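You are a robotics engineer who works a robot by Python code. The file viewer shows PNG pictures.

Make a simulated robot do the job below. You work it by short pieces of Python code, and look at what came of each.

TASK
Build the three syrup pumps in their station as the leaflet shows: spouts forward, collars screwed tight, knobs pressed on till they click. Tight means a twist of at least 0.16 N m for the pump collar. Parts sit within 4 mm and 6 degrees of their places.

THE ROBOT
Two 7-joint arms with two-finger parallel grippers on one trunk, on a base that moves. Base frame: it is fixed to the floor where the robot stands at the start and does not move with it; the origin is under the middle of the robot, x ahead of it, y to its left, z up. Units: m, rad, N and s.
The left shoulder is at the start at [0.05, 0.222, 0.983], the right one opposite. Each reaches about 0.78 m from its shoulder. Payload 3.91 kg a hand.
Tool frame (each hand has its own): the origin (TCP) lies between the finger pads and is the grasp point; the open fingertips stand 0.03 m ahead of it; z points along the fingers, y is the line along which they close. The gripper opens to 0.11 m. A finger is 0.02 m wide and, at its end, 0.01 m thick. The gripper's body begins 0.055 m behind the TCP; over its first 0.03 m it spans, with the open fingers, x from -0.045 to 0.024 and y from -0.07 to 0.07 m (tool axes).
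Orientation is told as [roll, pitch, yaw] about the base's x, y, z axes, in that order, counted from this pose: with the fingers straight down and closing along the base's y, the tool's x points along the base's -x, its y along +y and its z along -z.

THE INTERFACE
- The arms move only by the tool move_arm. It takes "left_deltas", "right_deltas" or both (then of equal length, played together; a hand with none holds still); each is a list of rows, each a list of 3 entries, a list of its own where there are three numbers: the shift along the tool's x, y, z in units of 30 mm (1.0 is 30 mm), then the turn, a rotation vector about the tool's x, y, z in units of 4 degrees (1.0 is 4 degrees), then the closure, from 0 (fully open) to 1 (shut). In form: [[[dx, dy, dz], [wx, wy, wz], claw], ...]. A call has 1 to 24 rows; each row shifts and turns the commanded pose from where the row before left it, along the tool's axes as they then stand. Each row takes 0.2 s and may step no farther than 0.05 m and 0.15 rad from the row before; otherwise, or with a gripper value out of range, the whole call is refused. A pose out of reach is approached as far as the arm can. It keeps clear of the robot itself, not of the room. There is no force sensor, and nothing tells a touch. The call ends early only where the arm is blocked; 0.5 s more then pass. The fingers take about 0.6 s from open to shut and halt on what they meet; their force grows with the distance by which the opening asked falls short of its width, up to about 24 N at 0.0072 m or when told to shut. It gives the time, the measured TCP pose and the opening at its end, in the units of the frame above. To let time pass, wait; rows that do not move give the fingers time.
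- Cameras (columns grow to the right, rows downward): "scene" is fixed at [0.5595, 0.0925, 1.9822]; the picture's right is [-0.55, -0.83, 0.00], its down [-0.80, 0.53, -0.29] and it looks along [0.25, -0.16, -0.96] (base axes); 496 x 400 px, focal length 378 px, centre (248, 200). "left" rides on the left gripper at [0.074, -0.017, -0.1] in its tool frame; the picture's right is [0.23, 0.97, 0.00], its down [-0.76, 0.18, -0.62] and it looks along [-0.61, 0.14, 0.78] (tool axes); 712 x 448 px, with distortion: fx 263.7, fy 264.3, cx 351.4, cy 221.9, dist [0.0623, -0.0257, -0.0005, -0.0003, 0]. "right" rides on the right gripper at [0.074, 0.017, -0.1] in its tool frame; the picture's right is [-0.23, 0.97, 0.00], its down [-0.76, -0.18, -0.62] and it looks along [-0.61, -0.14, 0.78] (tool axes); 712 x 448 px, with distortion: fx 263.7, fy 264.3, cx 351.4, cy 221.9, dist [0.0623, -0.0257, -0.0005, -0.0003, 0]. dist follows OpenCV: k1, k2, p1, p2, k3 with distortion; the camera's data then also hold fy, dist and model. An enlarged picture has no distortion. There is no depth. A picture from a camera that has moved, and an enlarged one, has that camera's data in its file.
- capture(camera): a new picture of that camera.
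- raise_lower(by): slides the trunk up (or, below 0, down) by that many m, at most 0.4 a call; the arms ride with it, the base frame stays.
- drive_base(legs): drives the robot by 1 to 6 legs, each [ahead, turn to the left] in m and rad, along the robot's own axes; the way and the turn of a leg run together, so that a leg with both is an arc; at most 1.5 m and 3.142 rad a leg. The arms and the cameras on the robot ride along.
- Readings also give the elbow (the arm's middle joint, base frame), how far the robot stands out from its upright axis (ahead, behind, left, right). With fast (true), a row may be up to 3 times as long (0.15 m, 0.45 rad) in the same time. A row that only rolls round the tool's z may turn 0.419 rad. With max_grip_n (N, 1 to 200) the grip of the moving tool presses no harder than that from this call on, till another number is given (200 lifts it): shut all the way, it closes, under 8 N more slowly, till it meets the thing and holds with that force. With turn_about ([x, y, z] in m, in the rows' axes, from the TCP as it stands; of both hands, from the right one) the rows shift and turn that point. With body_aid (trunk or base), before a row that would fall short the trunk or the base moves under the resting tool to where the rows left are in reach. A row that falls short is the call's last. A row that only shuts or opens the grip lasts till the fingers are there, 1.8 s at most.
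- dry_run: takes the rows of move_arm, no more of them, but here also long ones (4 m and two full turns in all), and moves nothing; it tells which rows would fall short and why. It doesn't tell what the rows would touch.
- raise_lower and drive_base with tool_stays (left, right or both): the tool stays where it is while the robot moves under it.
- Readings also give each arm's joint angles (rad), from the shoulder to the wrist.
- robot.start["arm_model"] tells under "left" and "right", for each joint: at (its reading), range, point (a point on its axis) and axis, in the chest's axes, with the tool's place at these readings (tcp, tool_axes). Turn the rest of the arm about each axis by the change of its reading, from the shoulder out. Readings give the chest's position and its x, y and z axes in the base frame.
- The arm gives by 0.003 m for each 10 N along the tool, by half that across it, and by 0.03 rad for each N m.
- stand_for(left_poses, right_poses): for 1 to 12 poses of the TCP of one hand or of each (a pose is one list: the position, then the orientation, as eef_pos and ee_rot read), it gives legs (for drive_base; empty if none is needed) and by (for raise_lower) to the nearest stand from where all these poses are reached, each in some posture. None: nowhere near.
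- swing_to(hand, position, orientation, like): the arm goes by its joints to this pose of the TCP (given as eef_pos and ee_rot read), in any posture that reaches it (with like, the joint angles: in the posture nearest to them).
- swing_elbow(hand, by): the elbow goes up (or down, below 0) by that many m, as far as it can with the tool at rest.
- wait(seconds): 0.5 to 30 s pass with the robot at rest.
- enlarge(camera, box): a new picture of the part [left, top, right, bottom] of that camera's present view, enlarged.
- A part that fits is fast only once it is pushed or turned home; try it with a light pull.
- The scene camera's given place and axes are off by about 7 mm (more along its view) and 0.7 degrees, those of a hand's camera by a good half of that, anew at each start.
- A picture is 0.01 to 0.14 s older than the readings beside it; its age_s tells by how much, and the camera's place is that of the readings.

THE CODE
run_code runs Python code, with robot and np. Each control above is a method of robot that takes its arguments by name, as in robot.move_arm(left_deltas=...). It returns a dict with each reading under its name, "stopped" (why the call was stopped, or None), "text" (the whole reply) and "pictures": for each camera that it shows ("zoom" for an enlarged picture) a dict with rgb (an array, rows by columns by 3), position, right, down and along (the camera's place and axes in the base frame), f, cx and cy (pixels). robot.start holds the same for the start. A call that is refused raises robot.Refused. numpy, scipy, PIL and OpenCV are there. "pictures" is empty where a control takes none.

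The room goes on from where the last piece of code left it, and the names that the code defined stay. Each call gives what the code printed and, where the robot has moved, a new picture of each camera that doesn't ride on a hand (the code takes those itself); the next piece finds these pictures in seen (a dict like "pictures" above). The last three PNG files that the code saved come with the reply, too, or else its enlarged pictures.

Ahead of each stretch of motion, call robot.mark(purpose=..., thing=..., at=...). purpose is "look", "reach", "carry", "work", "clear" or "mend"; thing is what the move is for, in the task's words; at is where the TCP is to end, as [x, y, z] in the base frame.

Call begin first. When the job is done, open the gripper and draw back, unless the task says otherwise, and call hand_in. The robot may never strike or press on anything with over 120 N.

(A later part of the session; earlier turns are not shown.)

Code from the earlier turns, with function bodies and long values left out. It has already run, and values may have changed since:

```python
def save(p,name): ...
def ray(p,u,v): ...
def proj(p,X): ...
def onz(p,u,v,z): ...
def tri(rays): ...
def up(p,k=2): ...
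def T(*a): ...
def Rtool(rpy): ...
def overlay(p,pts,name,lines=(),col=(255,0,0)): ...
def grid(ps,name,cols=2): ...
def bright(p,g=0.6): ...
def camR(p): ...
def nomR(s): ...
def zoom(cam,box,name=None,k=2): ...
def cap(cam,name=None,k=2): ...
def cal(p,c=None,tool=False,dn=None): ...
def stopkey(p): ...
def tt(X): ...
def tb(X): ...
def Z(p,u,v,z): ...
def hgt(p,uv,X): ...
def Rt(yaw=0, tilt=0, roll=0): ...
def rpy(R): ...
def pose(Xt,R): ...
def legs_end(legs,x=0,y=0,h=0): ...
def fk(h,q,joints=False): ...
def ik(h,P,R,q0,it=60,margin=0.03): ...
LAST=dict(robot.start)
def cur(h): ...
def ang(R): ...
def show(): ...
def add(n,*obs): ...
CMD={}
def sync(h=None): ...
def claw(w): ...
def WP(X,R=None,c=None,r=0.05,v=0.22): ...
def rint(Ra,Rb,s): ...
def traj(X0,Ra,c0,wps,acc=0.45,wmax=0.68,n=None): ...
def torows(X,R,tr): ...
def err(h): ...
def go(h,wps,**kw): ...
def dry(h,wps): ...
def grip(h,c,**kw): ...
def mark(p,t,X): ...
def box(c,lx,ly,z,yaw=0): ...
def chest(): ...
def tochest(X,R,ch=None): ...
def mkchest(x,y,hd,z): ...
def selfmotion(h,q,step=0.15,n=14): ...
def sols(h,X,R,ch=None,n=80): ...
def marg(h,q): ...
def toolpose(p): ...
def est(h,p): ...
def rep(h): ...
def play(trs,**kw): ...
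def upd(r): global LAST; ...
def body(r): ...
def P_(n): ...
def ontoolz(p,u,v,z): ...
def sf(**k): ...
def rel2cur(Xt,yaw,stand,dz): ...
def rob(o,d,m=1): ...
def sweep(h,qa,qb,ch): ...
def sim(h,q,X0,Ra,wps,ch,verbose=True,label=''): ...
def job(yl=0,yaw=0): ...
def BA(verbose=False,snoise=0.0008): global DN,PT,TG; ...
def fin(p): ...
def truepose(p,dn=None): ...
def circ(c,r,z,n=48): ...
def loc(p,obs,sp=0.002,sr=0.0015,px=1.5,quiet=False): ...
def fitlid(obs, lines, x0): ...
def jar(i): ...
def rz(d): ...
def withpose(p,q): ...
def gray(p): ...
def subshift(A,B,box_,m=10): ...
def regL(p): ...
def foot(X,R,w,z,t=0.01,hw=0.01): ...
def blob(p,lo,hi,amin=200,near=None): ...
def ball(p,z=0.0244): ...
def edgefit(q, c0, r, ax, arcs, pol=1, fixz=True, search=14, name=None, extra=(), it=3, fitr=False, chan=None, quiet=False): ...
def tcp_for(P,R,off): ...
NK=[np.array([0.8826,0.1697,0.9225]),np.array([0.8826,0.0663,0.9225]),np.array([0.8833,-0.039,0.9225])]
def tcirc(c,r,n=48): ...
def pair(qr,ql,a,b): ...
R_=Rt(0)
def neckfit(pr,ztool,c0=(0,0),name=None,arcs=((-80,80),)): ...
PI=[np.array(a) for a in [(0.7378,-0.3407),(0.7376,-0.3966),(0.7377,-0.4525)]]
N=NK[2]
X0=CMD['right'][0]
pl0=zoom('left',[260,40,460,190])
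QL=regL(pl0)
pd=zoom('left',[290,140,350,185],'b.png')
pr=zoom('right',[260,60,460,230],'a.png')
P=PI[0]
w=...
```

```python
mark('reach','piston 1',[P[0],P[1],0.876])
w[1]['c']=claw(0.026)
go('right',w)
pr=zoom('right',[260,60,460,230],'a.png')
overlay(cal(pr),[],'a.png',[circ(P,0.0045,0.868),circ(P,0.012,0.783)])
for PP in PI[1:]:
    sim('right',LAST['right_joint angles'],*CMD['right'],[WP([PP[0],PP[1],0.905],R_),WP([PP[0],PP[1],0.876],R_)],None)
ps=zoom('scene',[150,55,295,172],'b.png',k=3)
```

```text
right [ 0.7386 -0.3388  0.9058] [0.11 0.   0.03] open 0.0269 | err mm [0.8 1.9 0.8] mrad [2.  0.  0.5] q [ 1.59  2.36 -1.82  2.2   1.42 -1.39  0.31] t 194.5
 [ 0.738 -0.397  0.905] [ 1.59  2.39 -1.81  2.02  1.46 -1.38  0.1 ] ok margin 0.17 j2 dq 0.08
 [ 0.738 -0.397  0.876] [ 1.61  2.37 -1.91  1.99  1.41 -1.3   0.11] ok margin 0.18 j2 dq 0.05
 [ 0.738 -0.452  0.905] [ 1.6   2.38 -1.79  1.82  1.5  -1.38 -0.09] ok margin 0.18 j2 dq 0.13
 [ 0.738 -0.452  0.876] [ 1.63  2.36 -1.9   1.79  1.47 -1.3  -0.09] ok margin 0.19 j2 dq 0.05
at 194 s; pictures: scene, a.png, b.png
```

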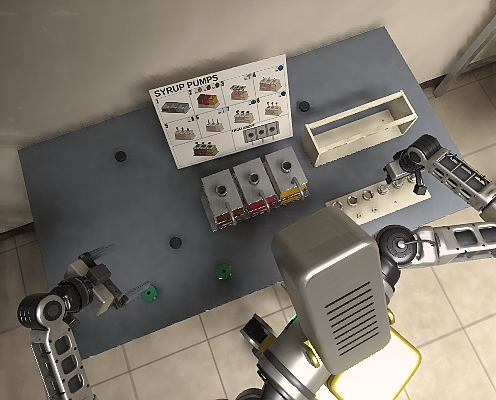

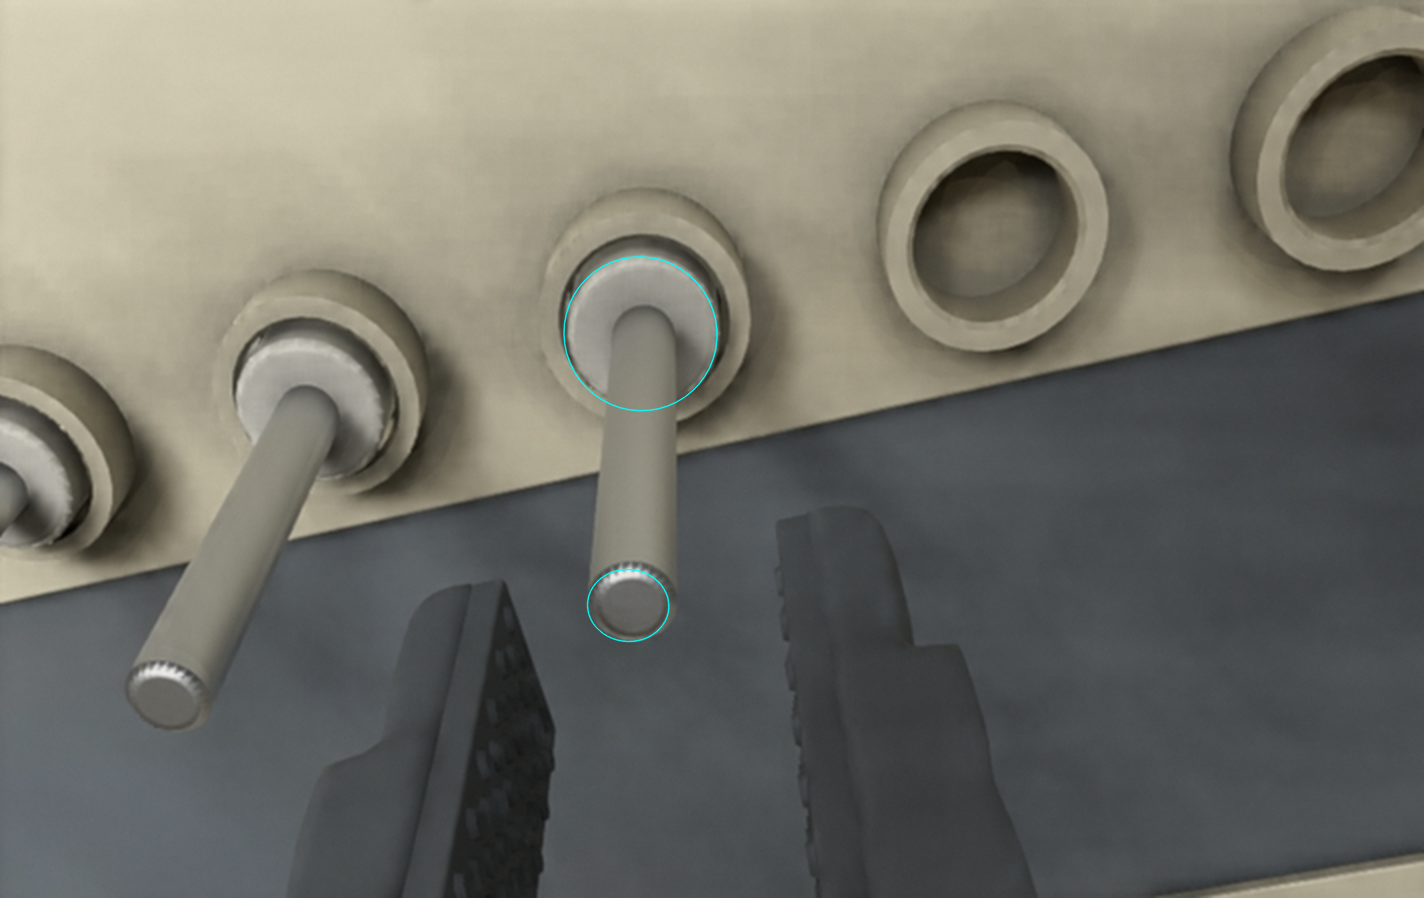

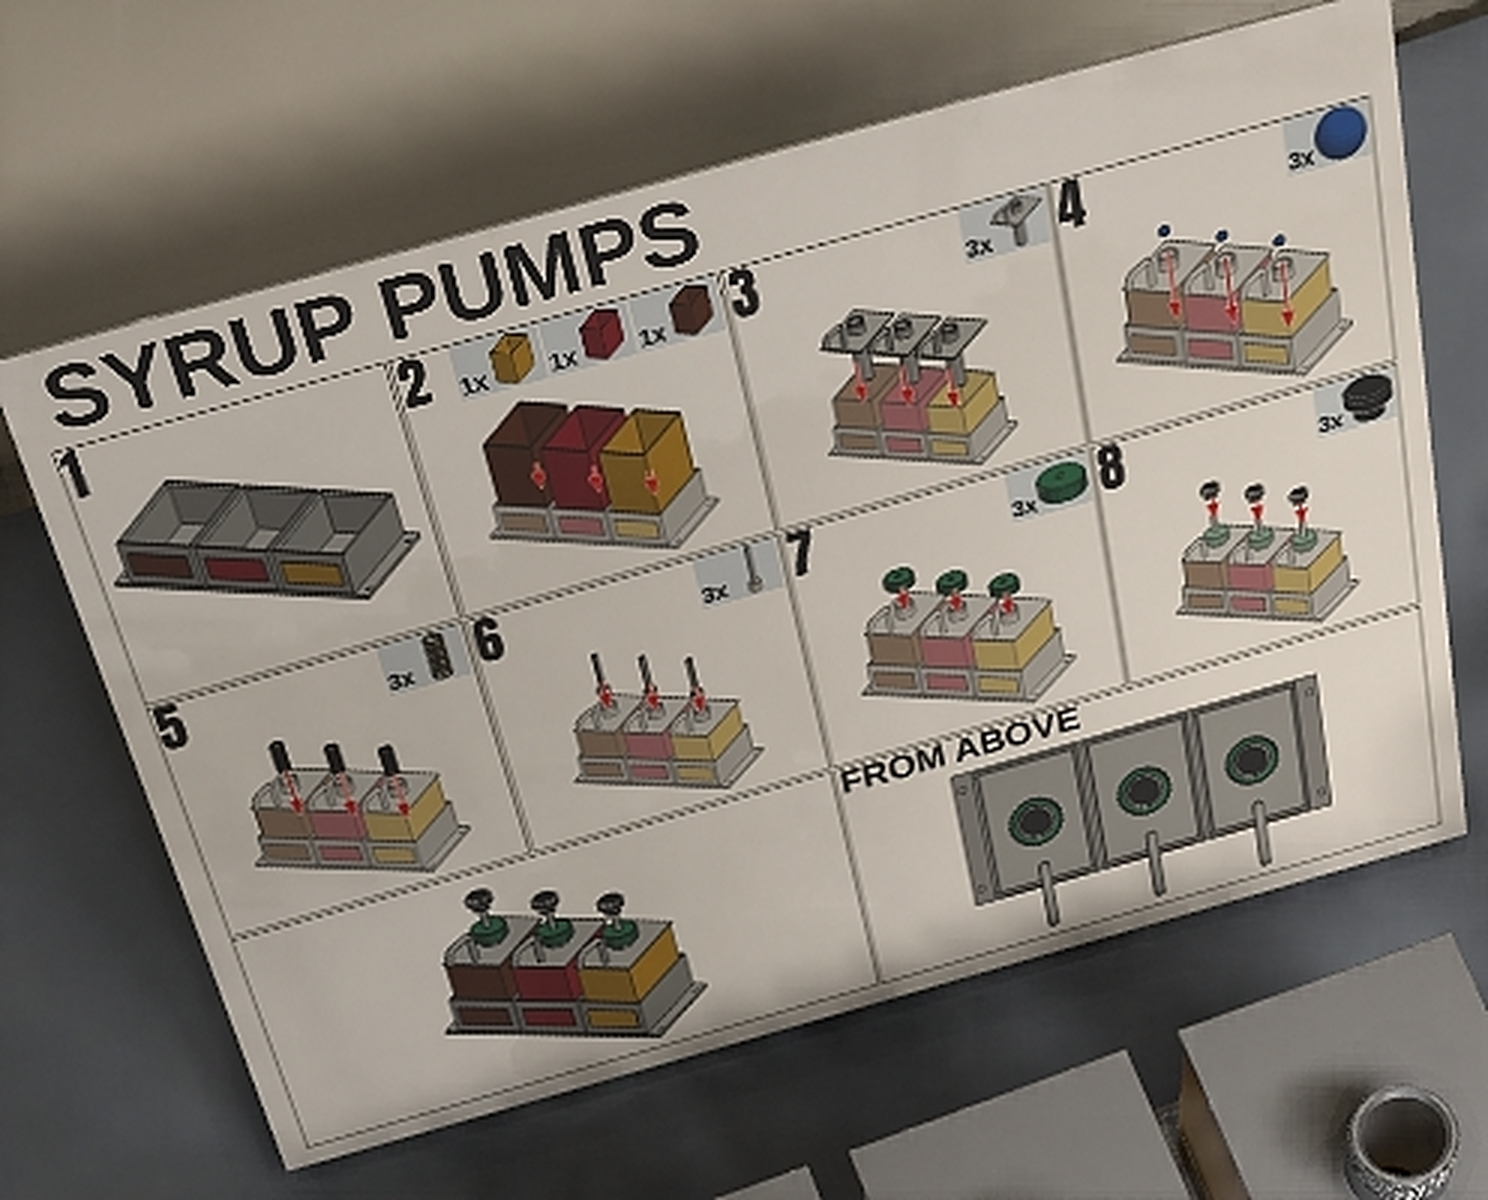

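```python
o=ontoolz(pr,633,604,0.0378); print(o)
go('right',[WP([P[0]-0.0002,P[1]-0.0005,0.875],R_,v=0.08)])
grip('right',1.0,max_grip_n=18)
pr=zoom('right',[260,60,460,230],'a.png')
```

```text
[-0.0005 -0.0032  0.0378]
right [ 0.7384 -0.3396  0.874 ] [0.11 0.   0.03] open 0.0269 | err mm [ 0.8  1.6 -1. ] mrad [2.  0.  0.5] q [ 1.62  2.34 -1.96  2.16  1.34 -1.3   0.32] t 195.5
right [ 0.739  -0.3412  0.8757] [ 0.   -0.06  0.03] open 0.009 | err mm [ 1.4 -0.   0.7] mrad [ 0.  -1.   0.5] q [ 1.62  2.34 -1.95  2.16  1.34 -1.3   0.32] t 196.6
at 197 s; pictures: scene, a.png
```

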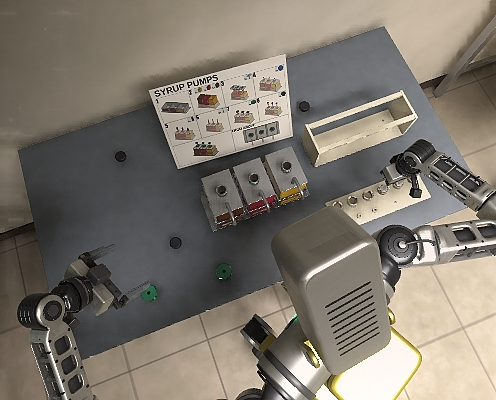

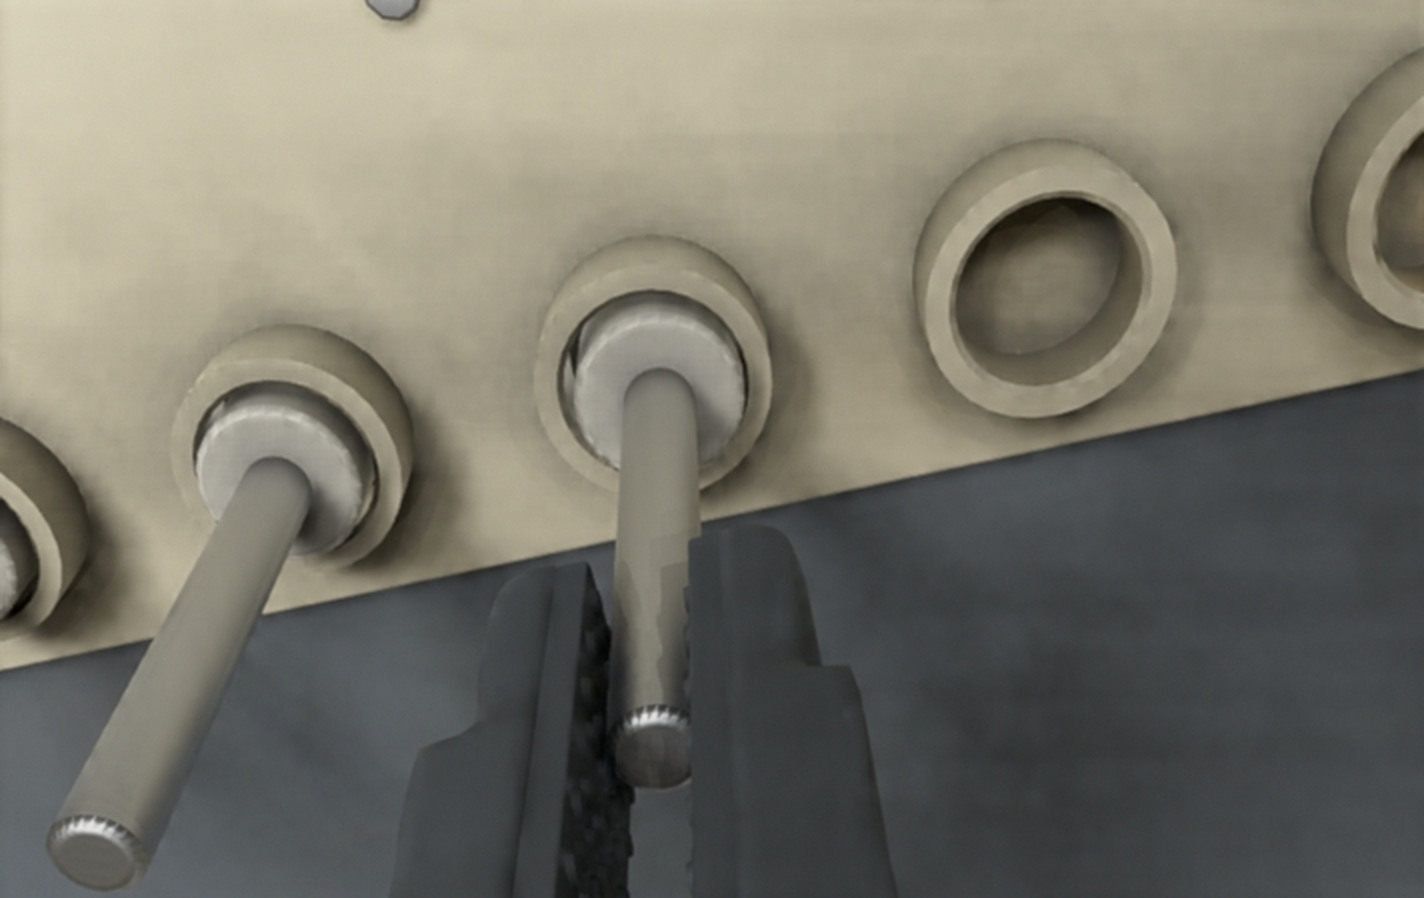

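```python
N=NK[0]
X0=CMD['right'][0]
w=[WP([X0[0],X0[1],0.903],R_,r=0.008,v=0.08),WP([0.84,-0.20,1.025],R_,r=0.06),WP([0.895,-0.05,1.06],R_,r=0.06),WP([N[0],N[1],1.062],R_,r=0.015),WP([N[0],N[1],1.043],R_,v=0.07)]
q=sim('right',LAST['right_joint angles'],*CMD['right'],w,None)
dry('right',w)
```

```text
[ 0.738 -0.341  0.903] [ 1.6   2.36 -1.84  2.19  1.4  -1.38  0.31] ok margin 0.20 j2 dq 0.05
 [ 0.84  -0.2    1.025] [ 1.7   1.76 -1.49  2.15  1.67 -1.76  0.86] ok margin 0.23 j2 dq 0.13
 [ 0.895 -0.05   1.06 ] [ 1.73  1.19 -1.47  1.91  1.71 -1.79  1.2 ] ok margin 0.22 j6 dq 0.14
 [0.883 0.17  1.062] [ 1.73  0.5  -1.5   1.5   1.7  -1.72  1.48] ok margin 0.23 j6 dq 0.14
 [0.883 0.17  1.043] [ 1.69  0.5  -1.52  1.51  1.67 -1.69  1.48] ok margin 0.30 j6 dq 0.02
17 rows: every row is in reach
at 197 s; pictures: scene
```

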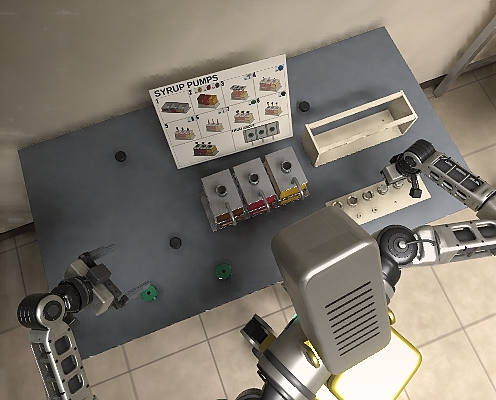

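```python
mark('carry','piston 1',[N[0],N[1],0.99])
go('right',w)
pr=zoom('right',[300,75,410,165],'a.png')
pl0=zoom('left',[260,40,460,190]); QL=regL(pl0)
pd=withpose(zoom('left',[320,120,390,180]),QL)
overlay(pd,[],'b.png',[circ(N,0.016,0.9225),circ(N,0.0125,0.9225),circ(N,0.012,0.931),circ(N,0.012,0.951)])
```

```text
right [0.8843 0.1736 1.0445] [ 0.   -0.06  0.03] open 0.009 | err mm [1.7 3.9 1.5] mrad [ 0.  -1.   0.5] q [ 1.69  0.49 -1.5   1.49  1.67 -1.7   1.48] t 200.5
left shift px [ 0.03 -0.24  0.98]
at 200 s; pictures: scene, a.png, b.png
```

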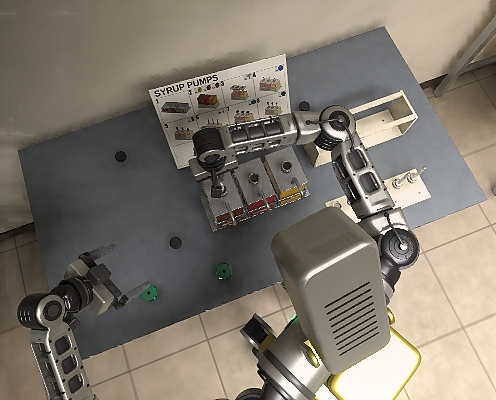

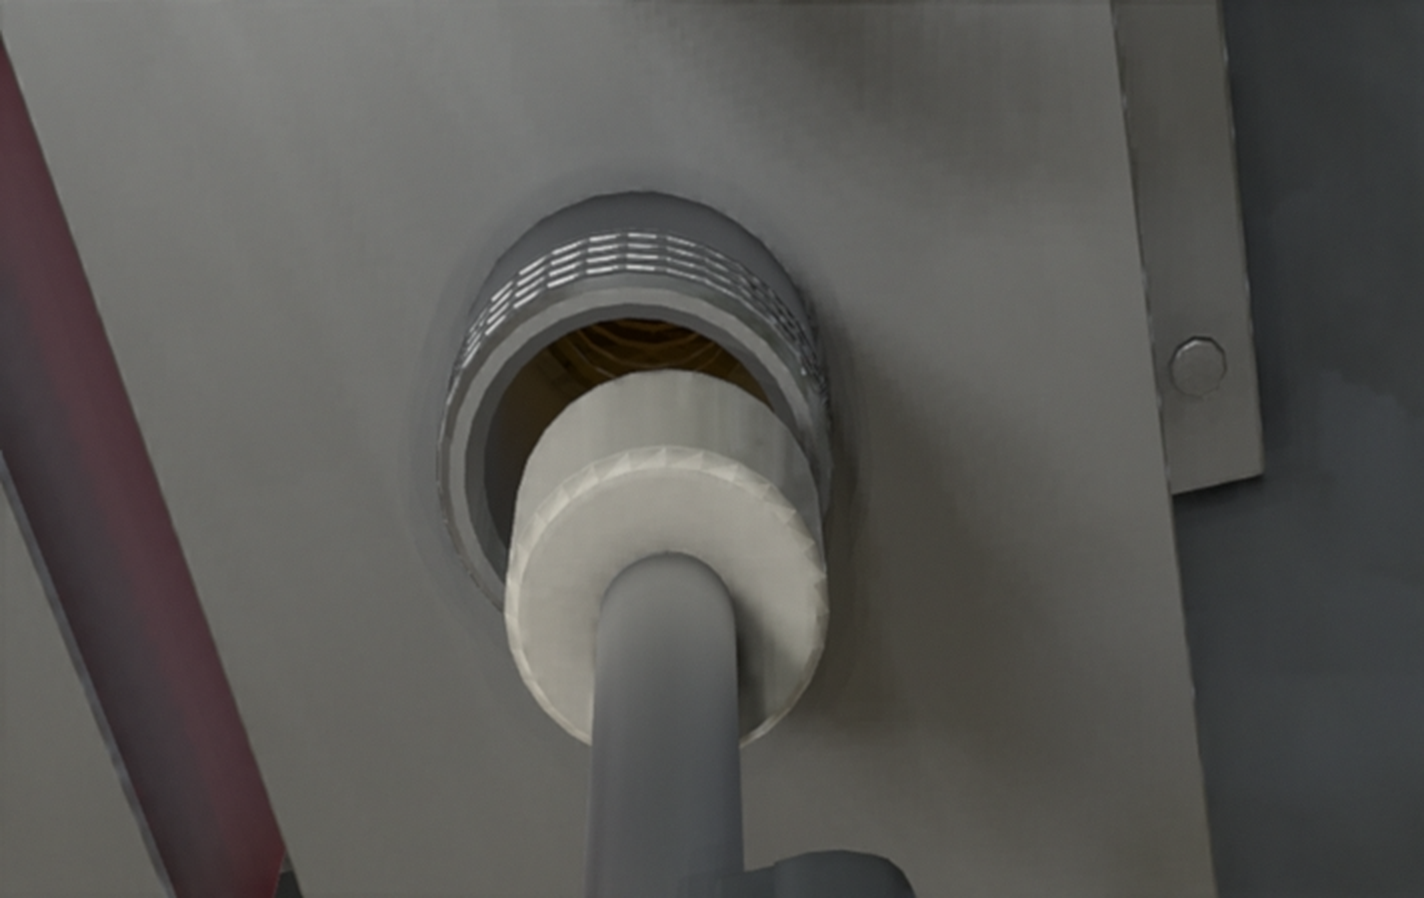

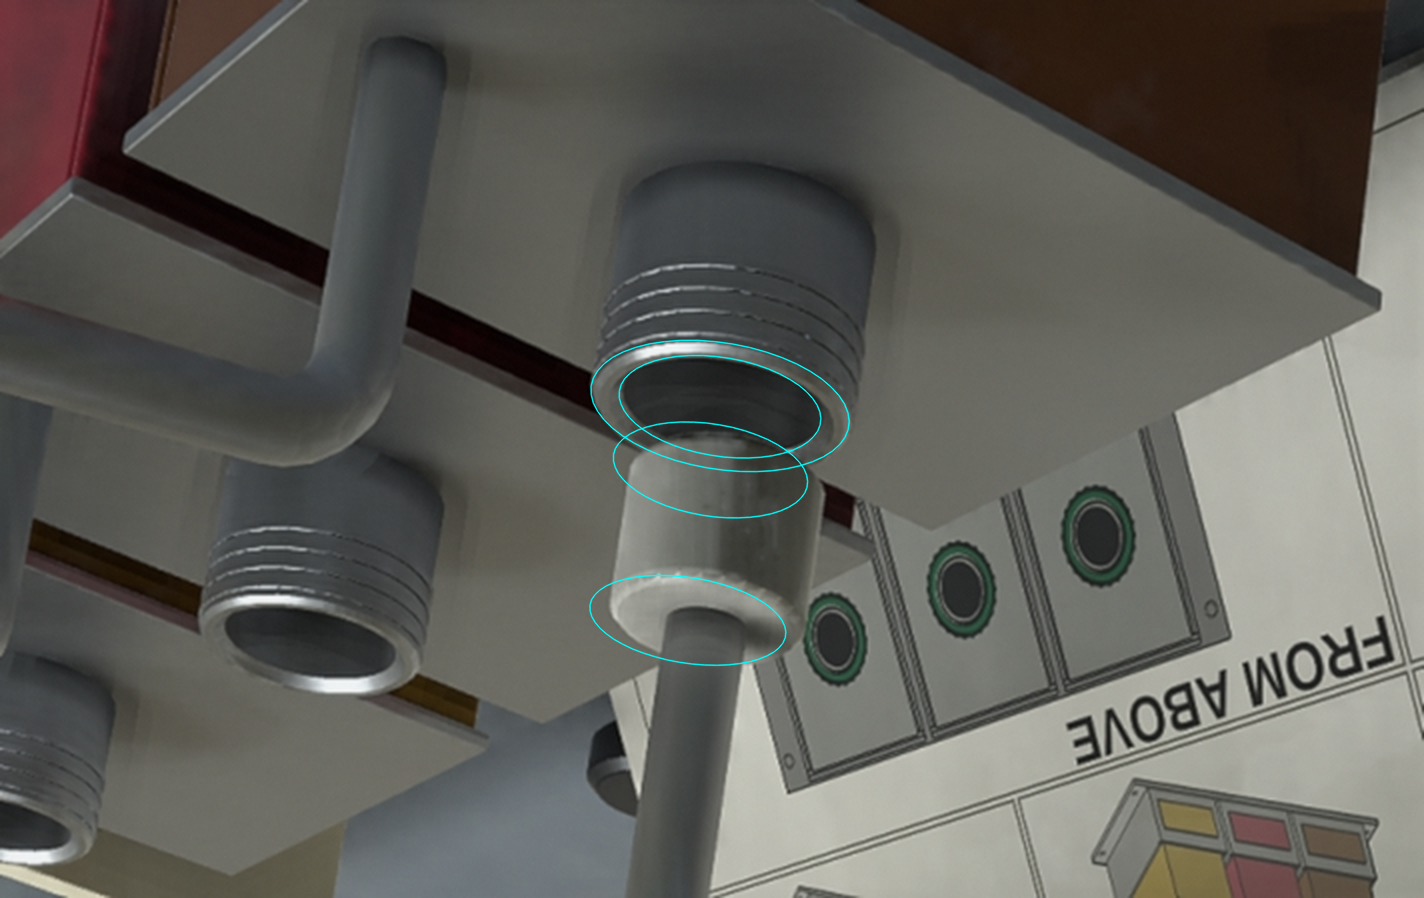

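```python
qr=loc(pr,[([N[0],N[1],0.9225],633,468)],sp=0.002,sr=0.0015)
print('neck',pair(qr,pd,(633,468),(720,407)))
print('head top',pair(qr,pd,(667,610),(708,617)))
print('head bottom',pair(qr,pd,(668,517),(727,481)))
print(ontoolz(pr,633,468,0.122),ontoolz(pr,667,610,0.094),ontoolz(pr,668,517,0.112))
```

```text
loc right TCP [0.8843 0.1727 1.0439] [-0.08 -0.05  0.  ] shift mm [ 0.2 -0.6  0.1] mrad [-0.1 -0.  -0. ] res px [-0.  0.]
neck (array([0.8827, 0.1697, 0.9224]), array([0., 0.]))
head top (array([0.8838, 0.1725, 0.9509]), array([0.1, 0.1]))
head bottom (array([0.8835, 0.1725, 0.933 ]), array([0., 0.]))
[ 0.0016 -0.0029  0.122 ] [ 0.0001 -0.0002  0.094 ] [ 0.0005 -0.0001  0.112 ]
at 200 s; pictures: none, as the robot has not moved
```

```python
X=CMD['right'][0]+np.array([-0.0008,-0.0026,-0.0065])
go('right',[WP(X,R_,v=0.03)])
pr=zoom('right',[300,75,410,165],'a.png')
pl0=zoom('left',[260,40,460,190]); QL=regL(pl0)
pd=withpose(zoom('left',[320,120,390,180]),QL)
overlay(pd,[],'b.png',[circ(N,0.016,0.9225),circ(N,0.0125,0.9225),circ(N,0.012,0.9265),circ(N,0.012,0.9445)])
```

```text
right [0.883  0.17   1.0377] [ 0.11 -0.06  0.03] open 0.009 | err mm [1.2 2.9 1.2] mrad [ 2.  -1.   0.5] q [ 1.68  0.51 -1.51  1.52  1.66 -1.69  1.48] t 201.1
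left shift px [ 0.23 -0.82  0.98]
at 201 s; pictures: scene, a.png, b.png
```

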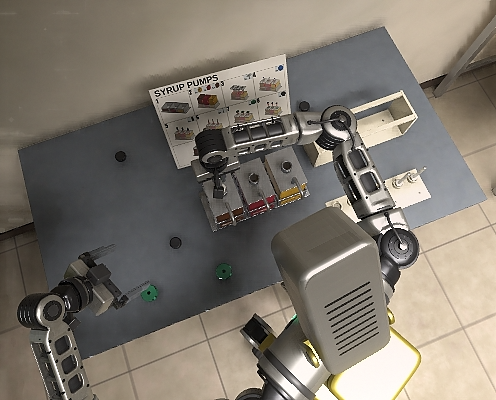

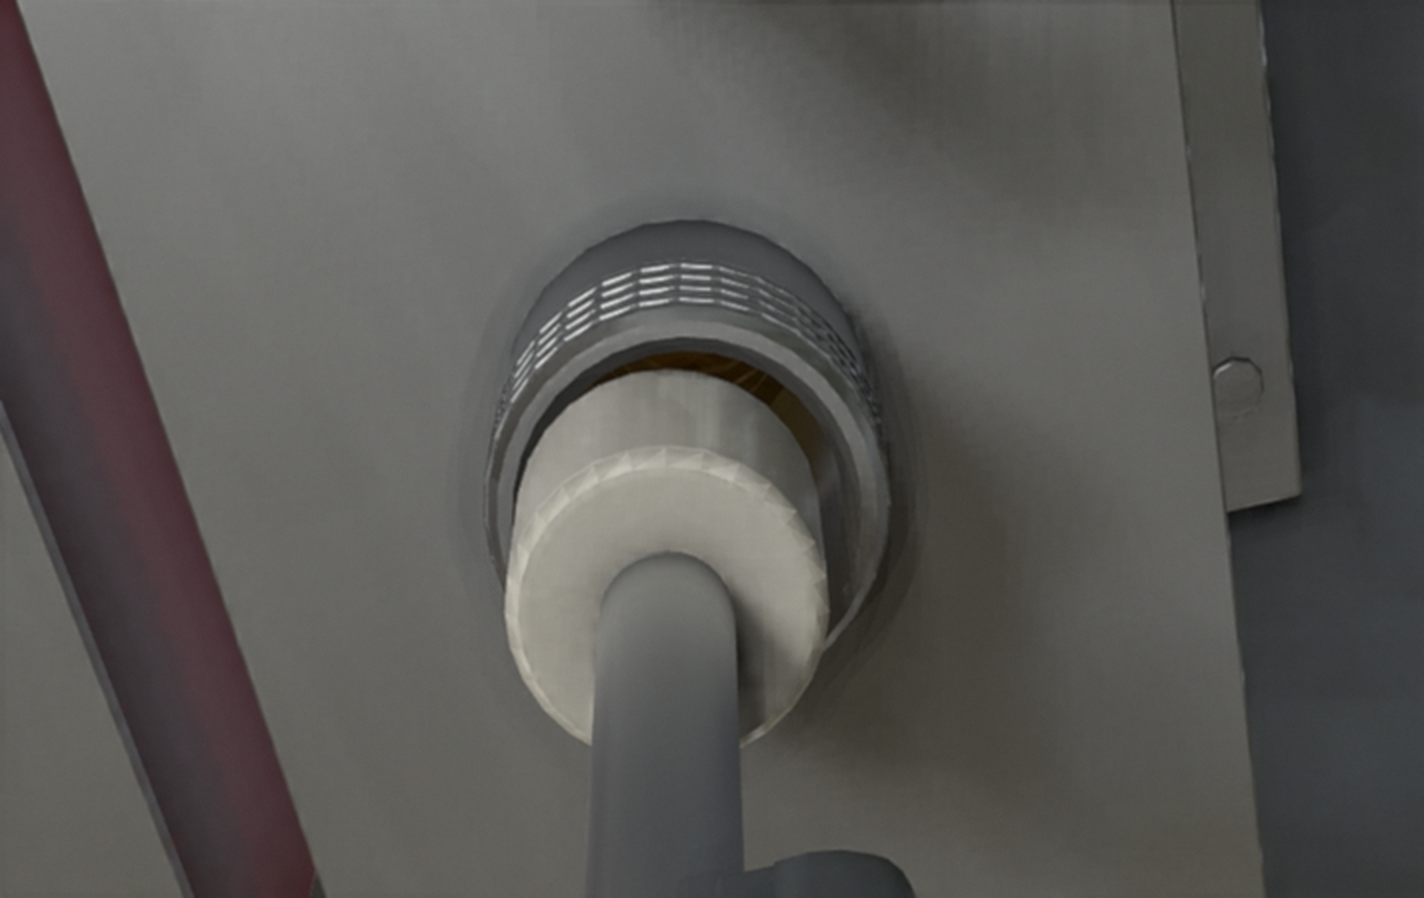

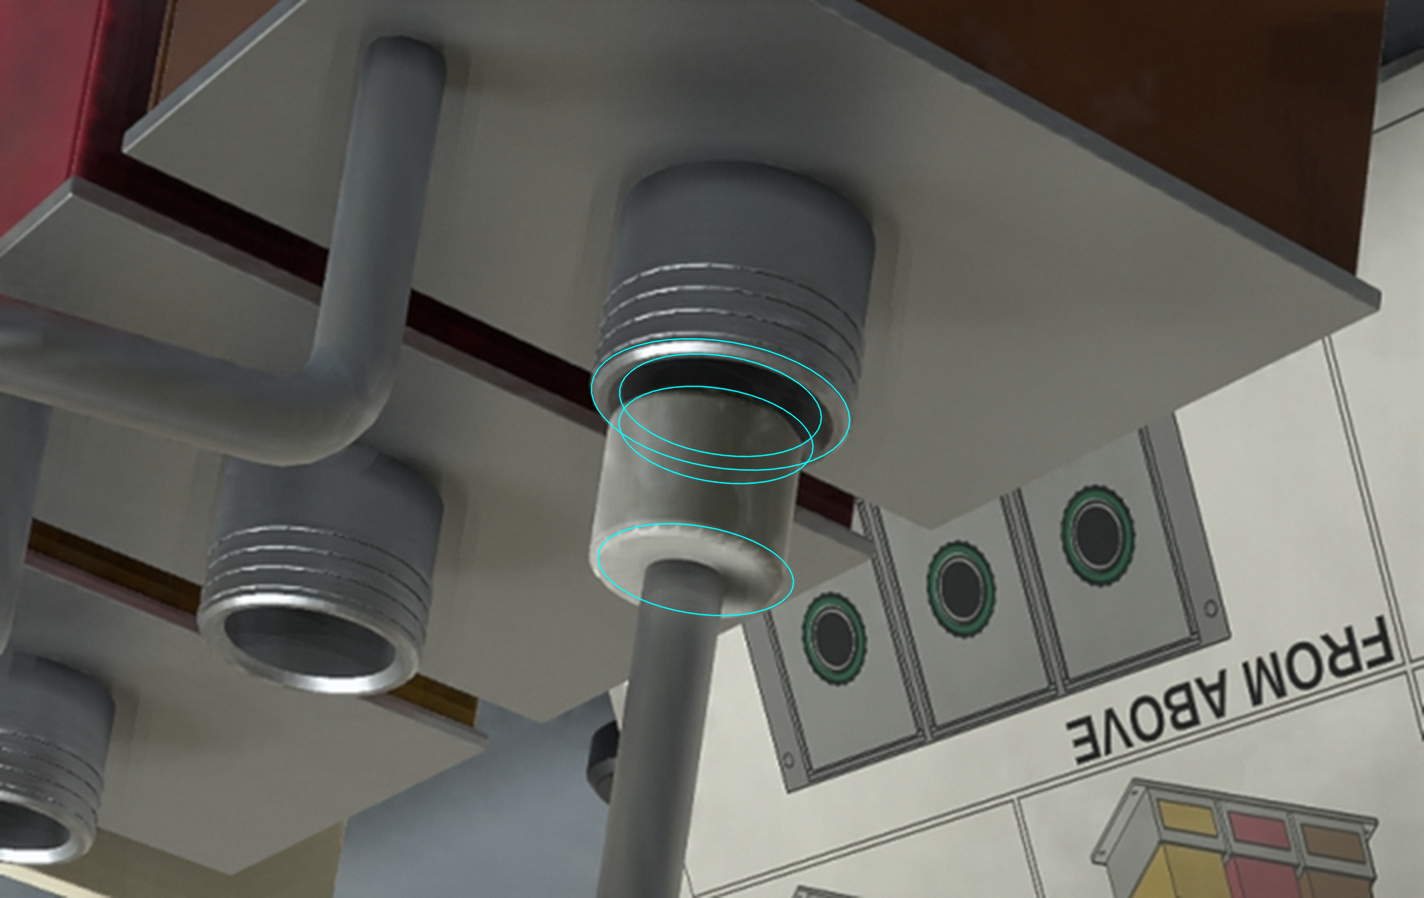

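```python
qr=loc(pr,[([N[0],N[1],0.9225],686,506)])
print('head bottom',pair(qr,pd,(668,517),(708,436)))
X=CMD['right'][0]+np.array([0.0005,0.0015,0])
go('right',[WP([X[0],X[1],X[2]-0.002],R_,v=0.02,r=0.001),WP([X[0],X[1]+0.0003,X[2]-0.012],R_,v=0.025,r=0.002),WP([X[0]+0.0002,X[1]+0.0006,0.992],R_,v=0.05)])
pr=zoom('right',[260,60,460,230],'a.png')
pd=withpose(zoom('left',[320,120,390,180],'b.png'),QL)
```

```text
loc right TCP [0.8827 0.1683 1.0371] [ 0.09 -0.04 -0.06] shift mm [ 0.2 -0.8  0.1] mrad [-0.1 -0.  -0. ] res px [-0.  0.]
head bottom (array([0.882 , 0.1685, 0.9263]), array([0.2, 0.2]))
right [0.8833 0.1711 0.9954] [0.   0.   0.03] open 0.009 | err mm [0.8 1.9 3.4] mrad [0.  0.  0.5] q [ 1.6   0.51 -1.54  1.53  1.6  -1.62  1.48] t 202.8
at 203 s; pictures: scene, a.png, b.png
```

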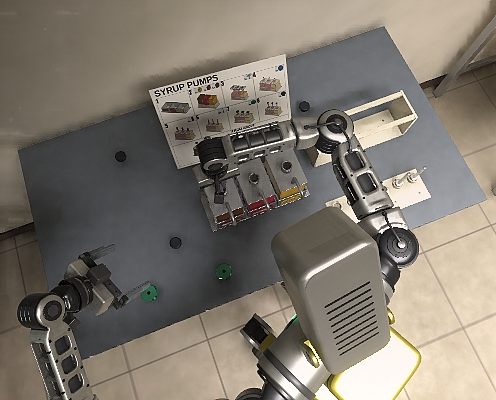

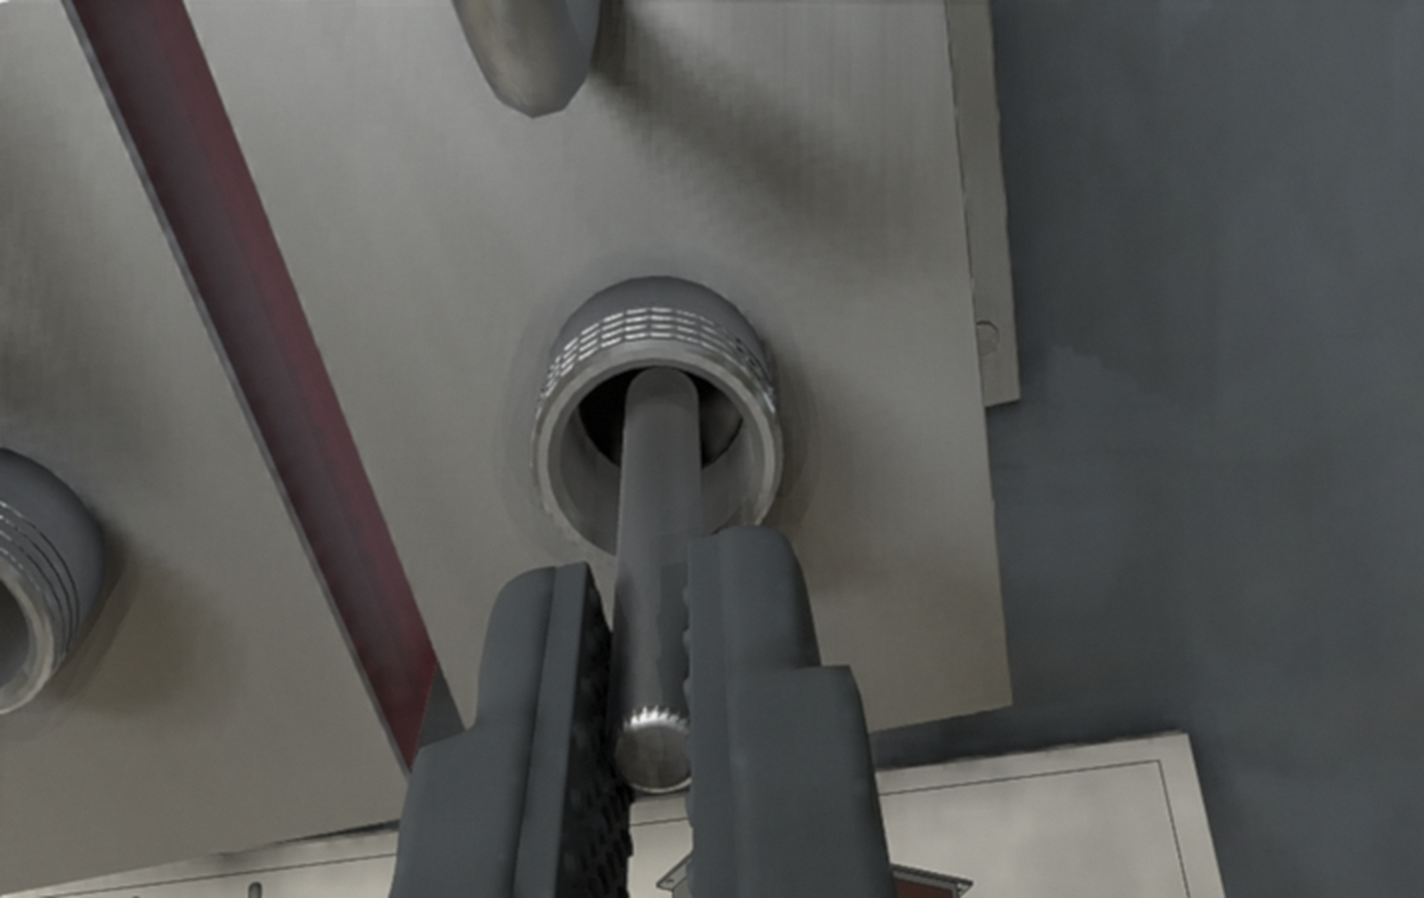

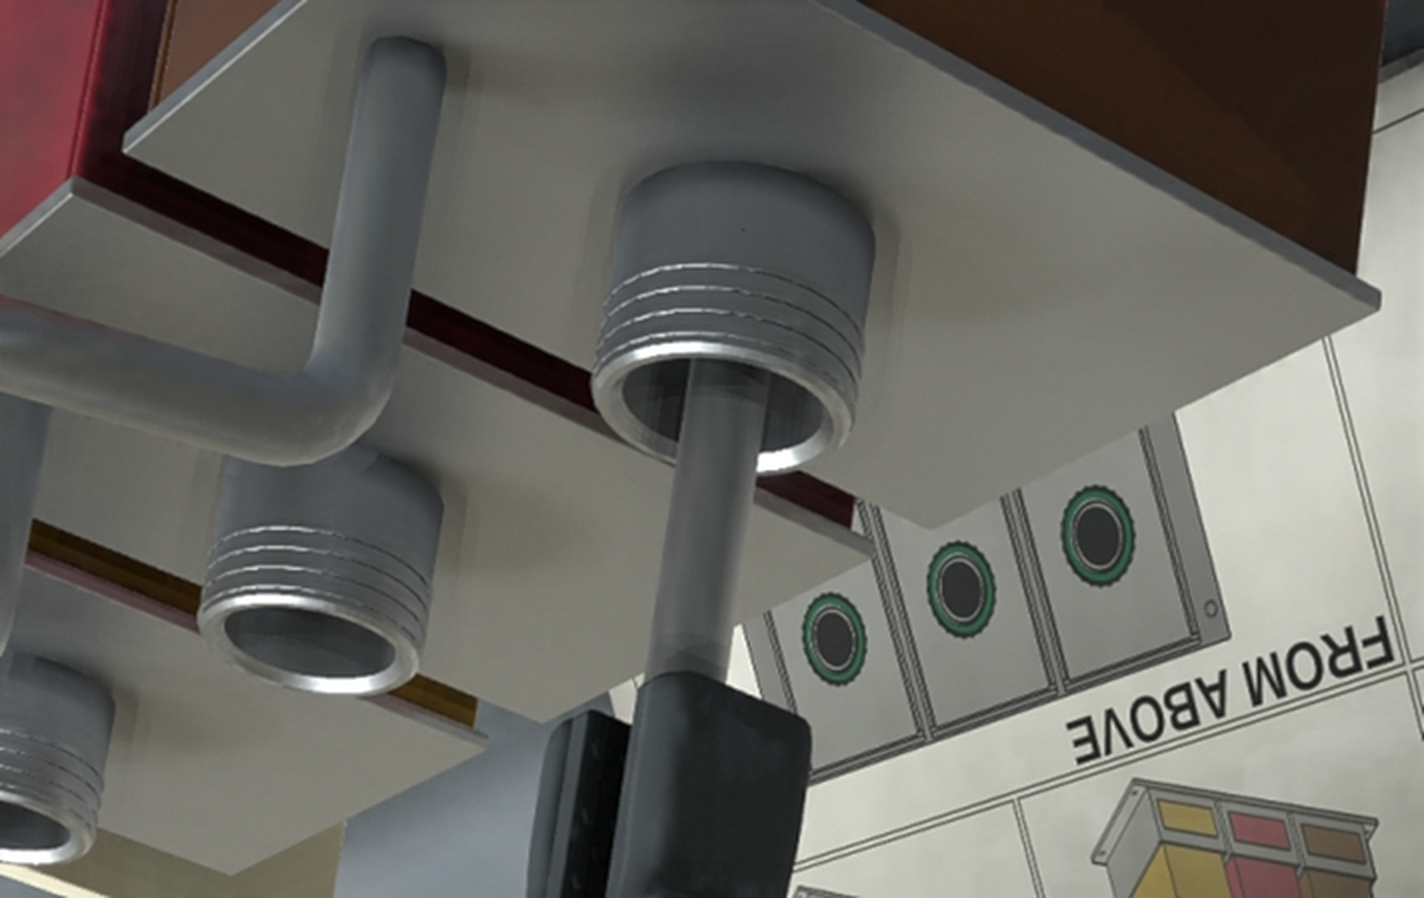

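```python
mark('clear','piston 1',CMD['right'][0])
grip('right',claw(0.026))
pr=zoom('right',[260,60,460,230],'a.png')
pl0=zoom('left',[260,40,460,190]); QL=regL(pl0)
pd=withpose(zoom('left',[310,125,400,205],'b.png'),QL)
```

```text
right [0.8834 0.1711 0.9954] [ 0.   -0.06  0.03] open 0.0259 | err mm [0.9 1.9 3.4] mrad [ 0.  -1.   0.5] q [ 1.6   0.51 -1.54  1.53  1.6  -1.62  1.48] t 203.3
left shift px [ 0.36 -0.5   0.97]
at 203 s; pictures: scene, a.png, b.png
```

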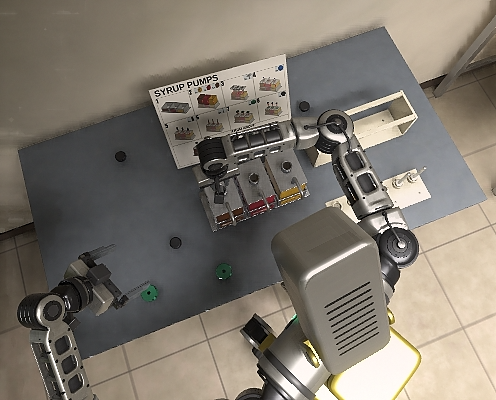

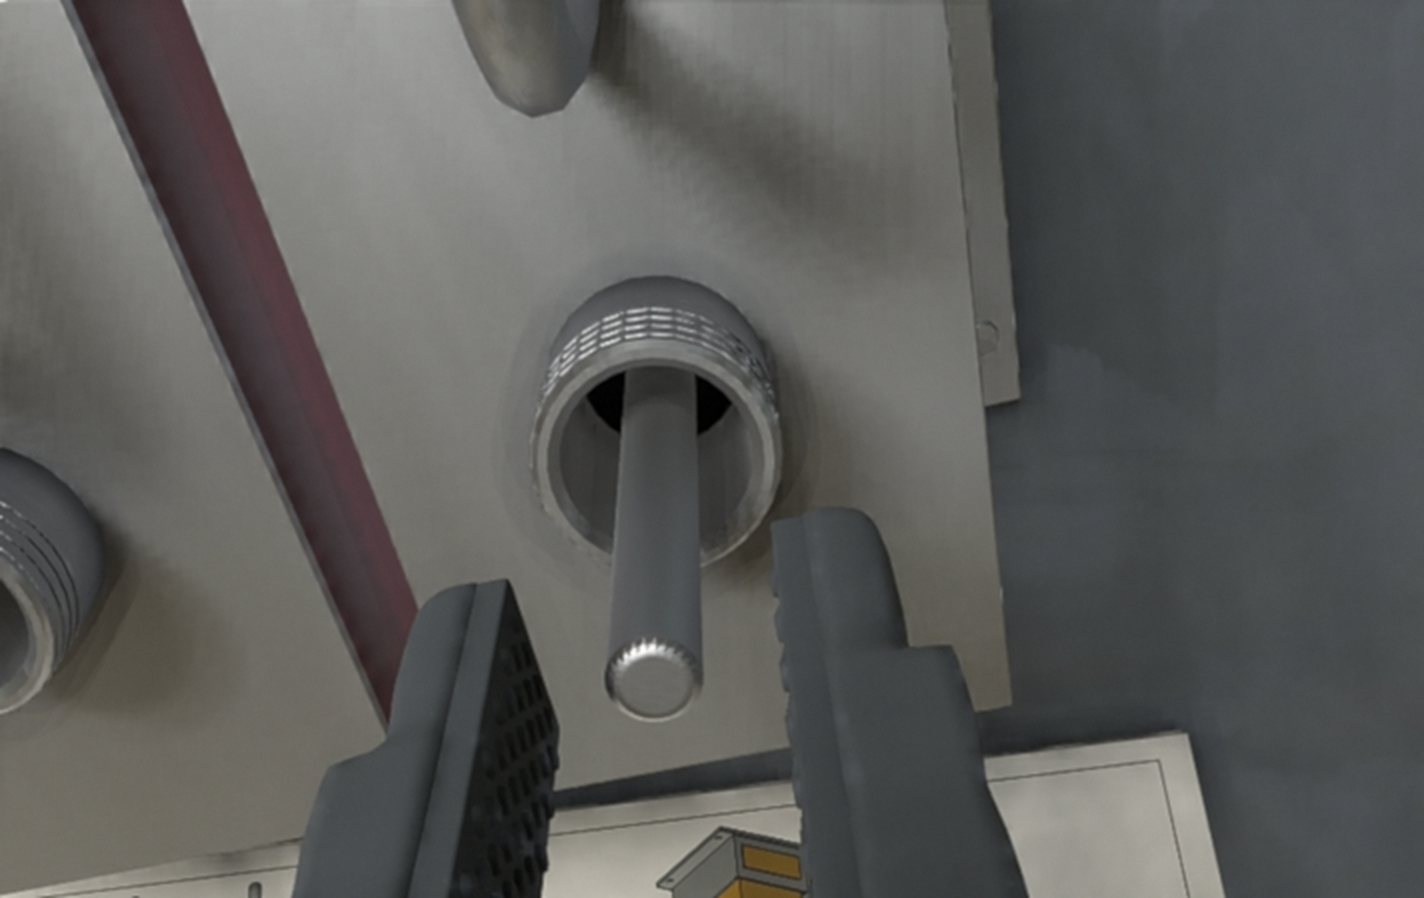

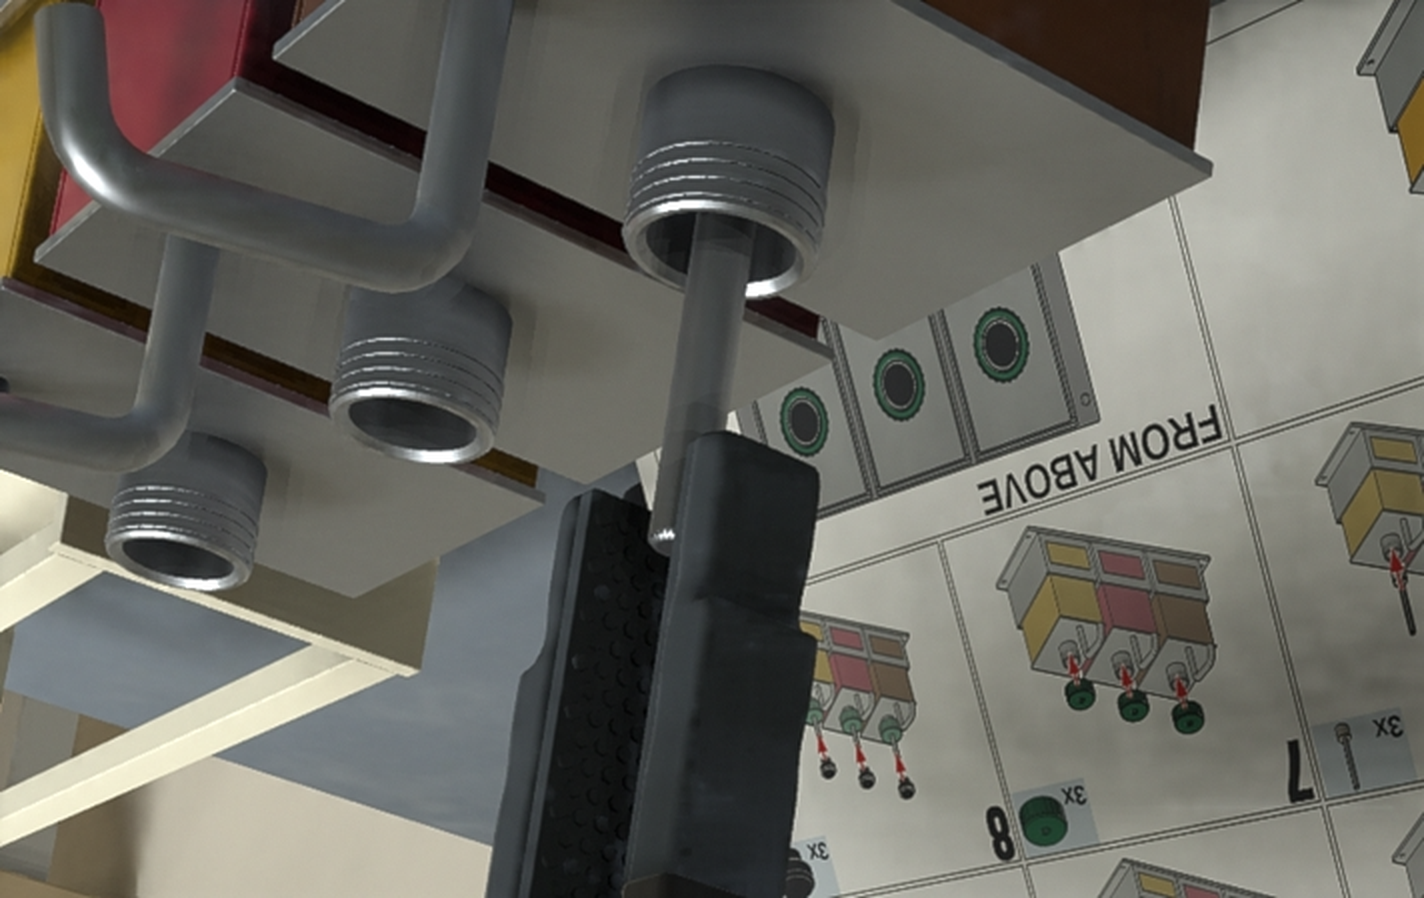

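```python
qr=loc(pr,[([N[0],N[1],0.9225],656,457)])
print('rod top',pair(qr,pd,(654,683),(679,546)))
P=PI[1]
X0=CMD['right'][0]
w=[WP([X0[0],X0[1],1.022],R_,r=0.008,v=0.12),WP([0.875,-0.10,1.015],R_,r=0.1),WP([P[0]+0.006,P[1]+0.012,0.94],R_,r=0.03),WP([P[0],P[1],0.905],R_,v=0.1)]
q=sim('right',LAST['right_joint angles'],*CMD['right'],w,None)
mark('reach','piston 2',[P[0],P[1],0.875])
go('right',w)
pr=zoom('right',[260,60,460,230],'a.png')
overlay(cal(pr),[],'a.png',[circ(P,0.005,0.868),circ(P,0.012,0.783)])
```

```text
loc right TCP [0.8834 0.1704 0.9947] [-0.06 -0.1  -0.04] shift mm [ 0.7 -0.8  0.4] mrad [-0.1 -0.1 -0. ] res px [-0.   0.1]
rod top (array([0.8835, 0.1699, 0.9749]), array([0., 0.]))
 [0.882 0.169 1.022] [ 1.65  0.51 -1.51  1.53  1.63 -1.67  1.49] ok margin 0.34 j6 dq 0.03
 [ 0.875 -0.1    1.015] [ 1.64  1.4  -1.49  2.05  1.65 -1.7   1.12] ok margin 0.31 j6 dq 0.13
 [ 0.744 -0.385  0.94 ] [ 1.56  2.38 -1.68  2.06  1.52 -1.47  0.14] ok margin 0.18 j2 dq 0.15
 [ 0.738 -0.397  0.905] [ 1.58  2.39 -1.8   2.02  1.47 -1.37  0.1 ] ok margin 0.18 j2 dq 0.06
right [ 0.7376 -0.395   0.9061] [ 0.   -0.06  0.03] open 0.0259 | err mm [-0.   1.6  1.1] mrad [ 0.  -1.   0.5] q [ 1.58  2.39 -1.79  2.02  1.47 -1.38  0.1 ] t 207.2
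at 207 s; pictures: scene, a.png
```

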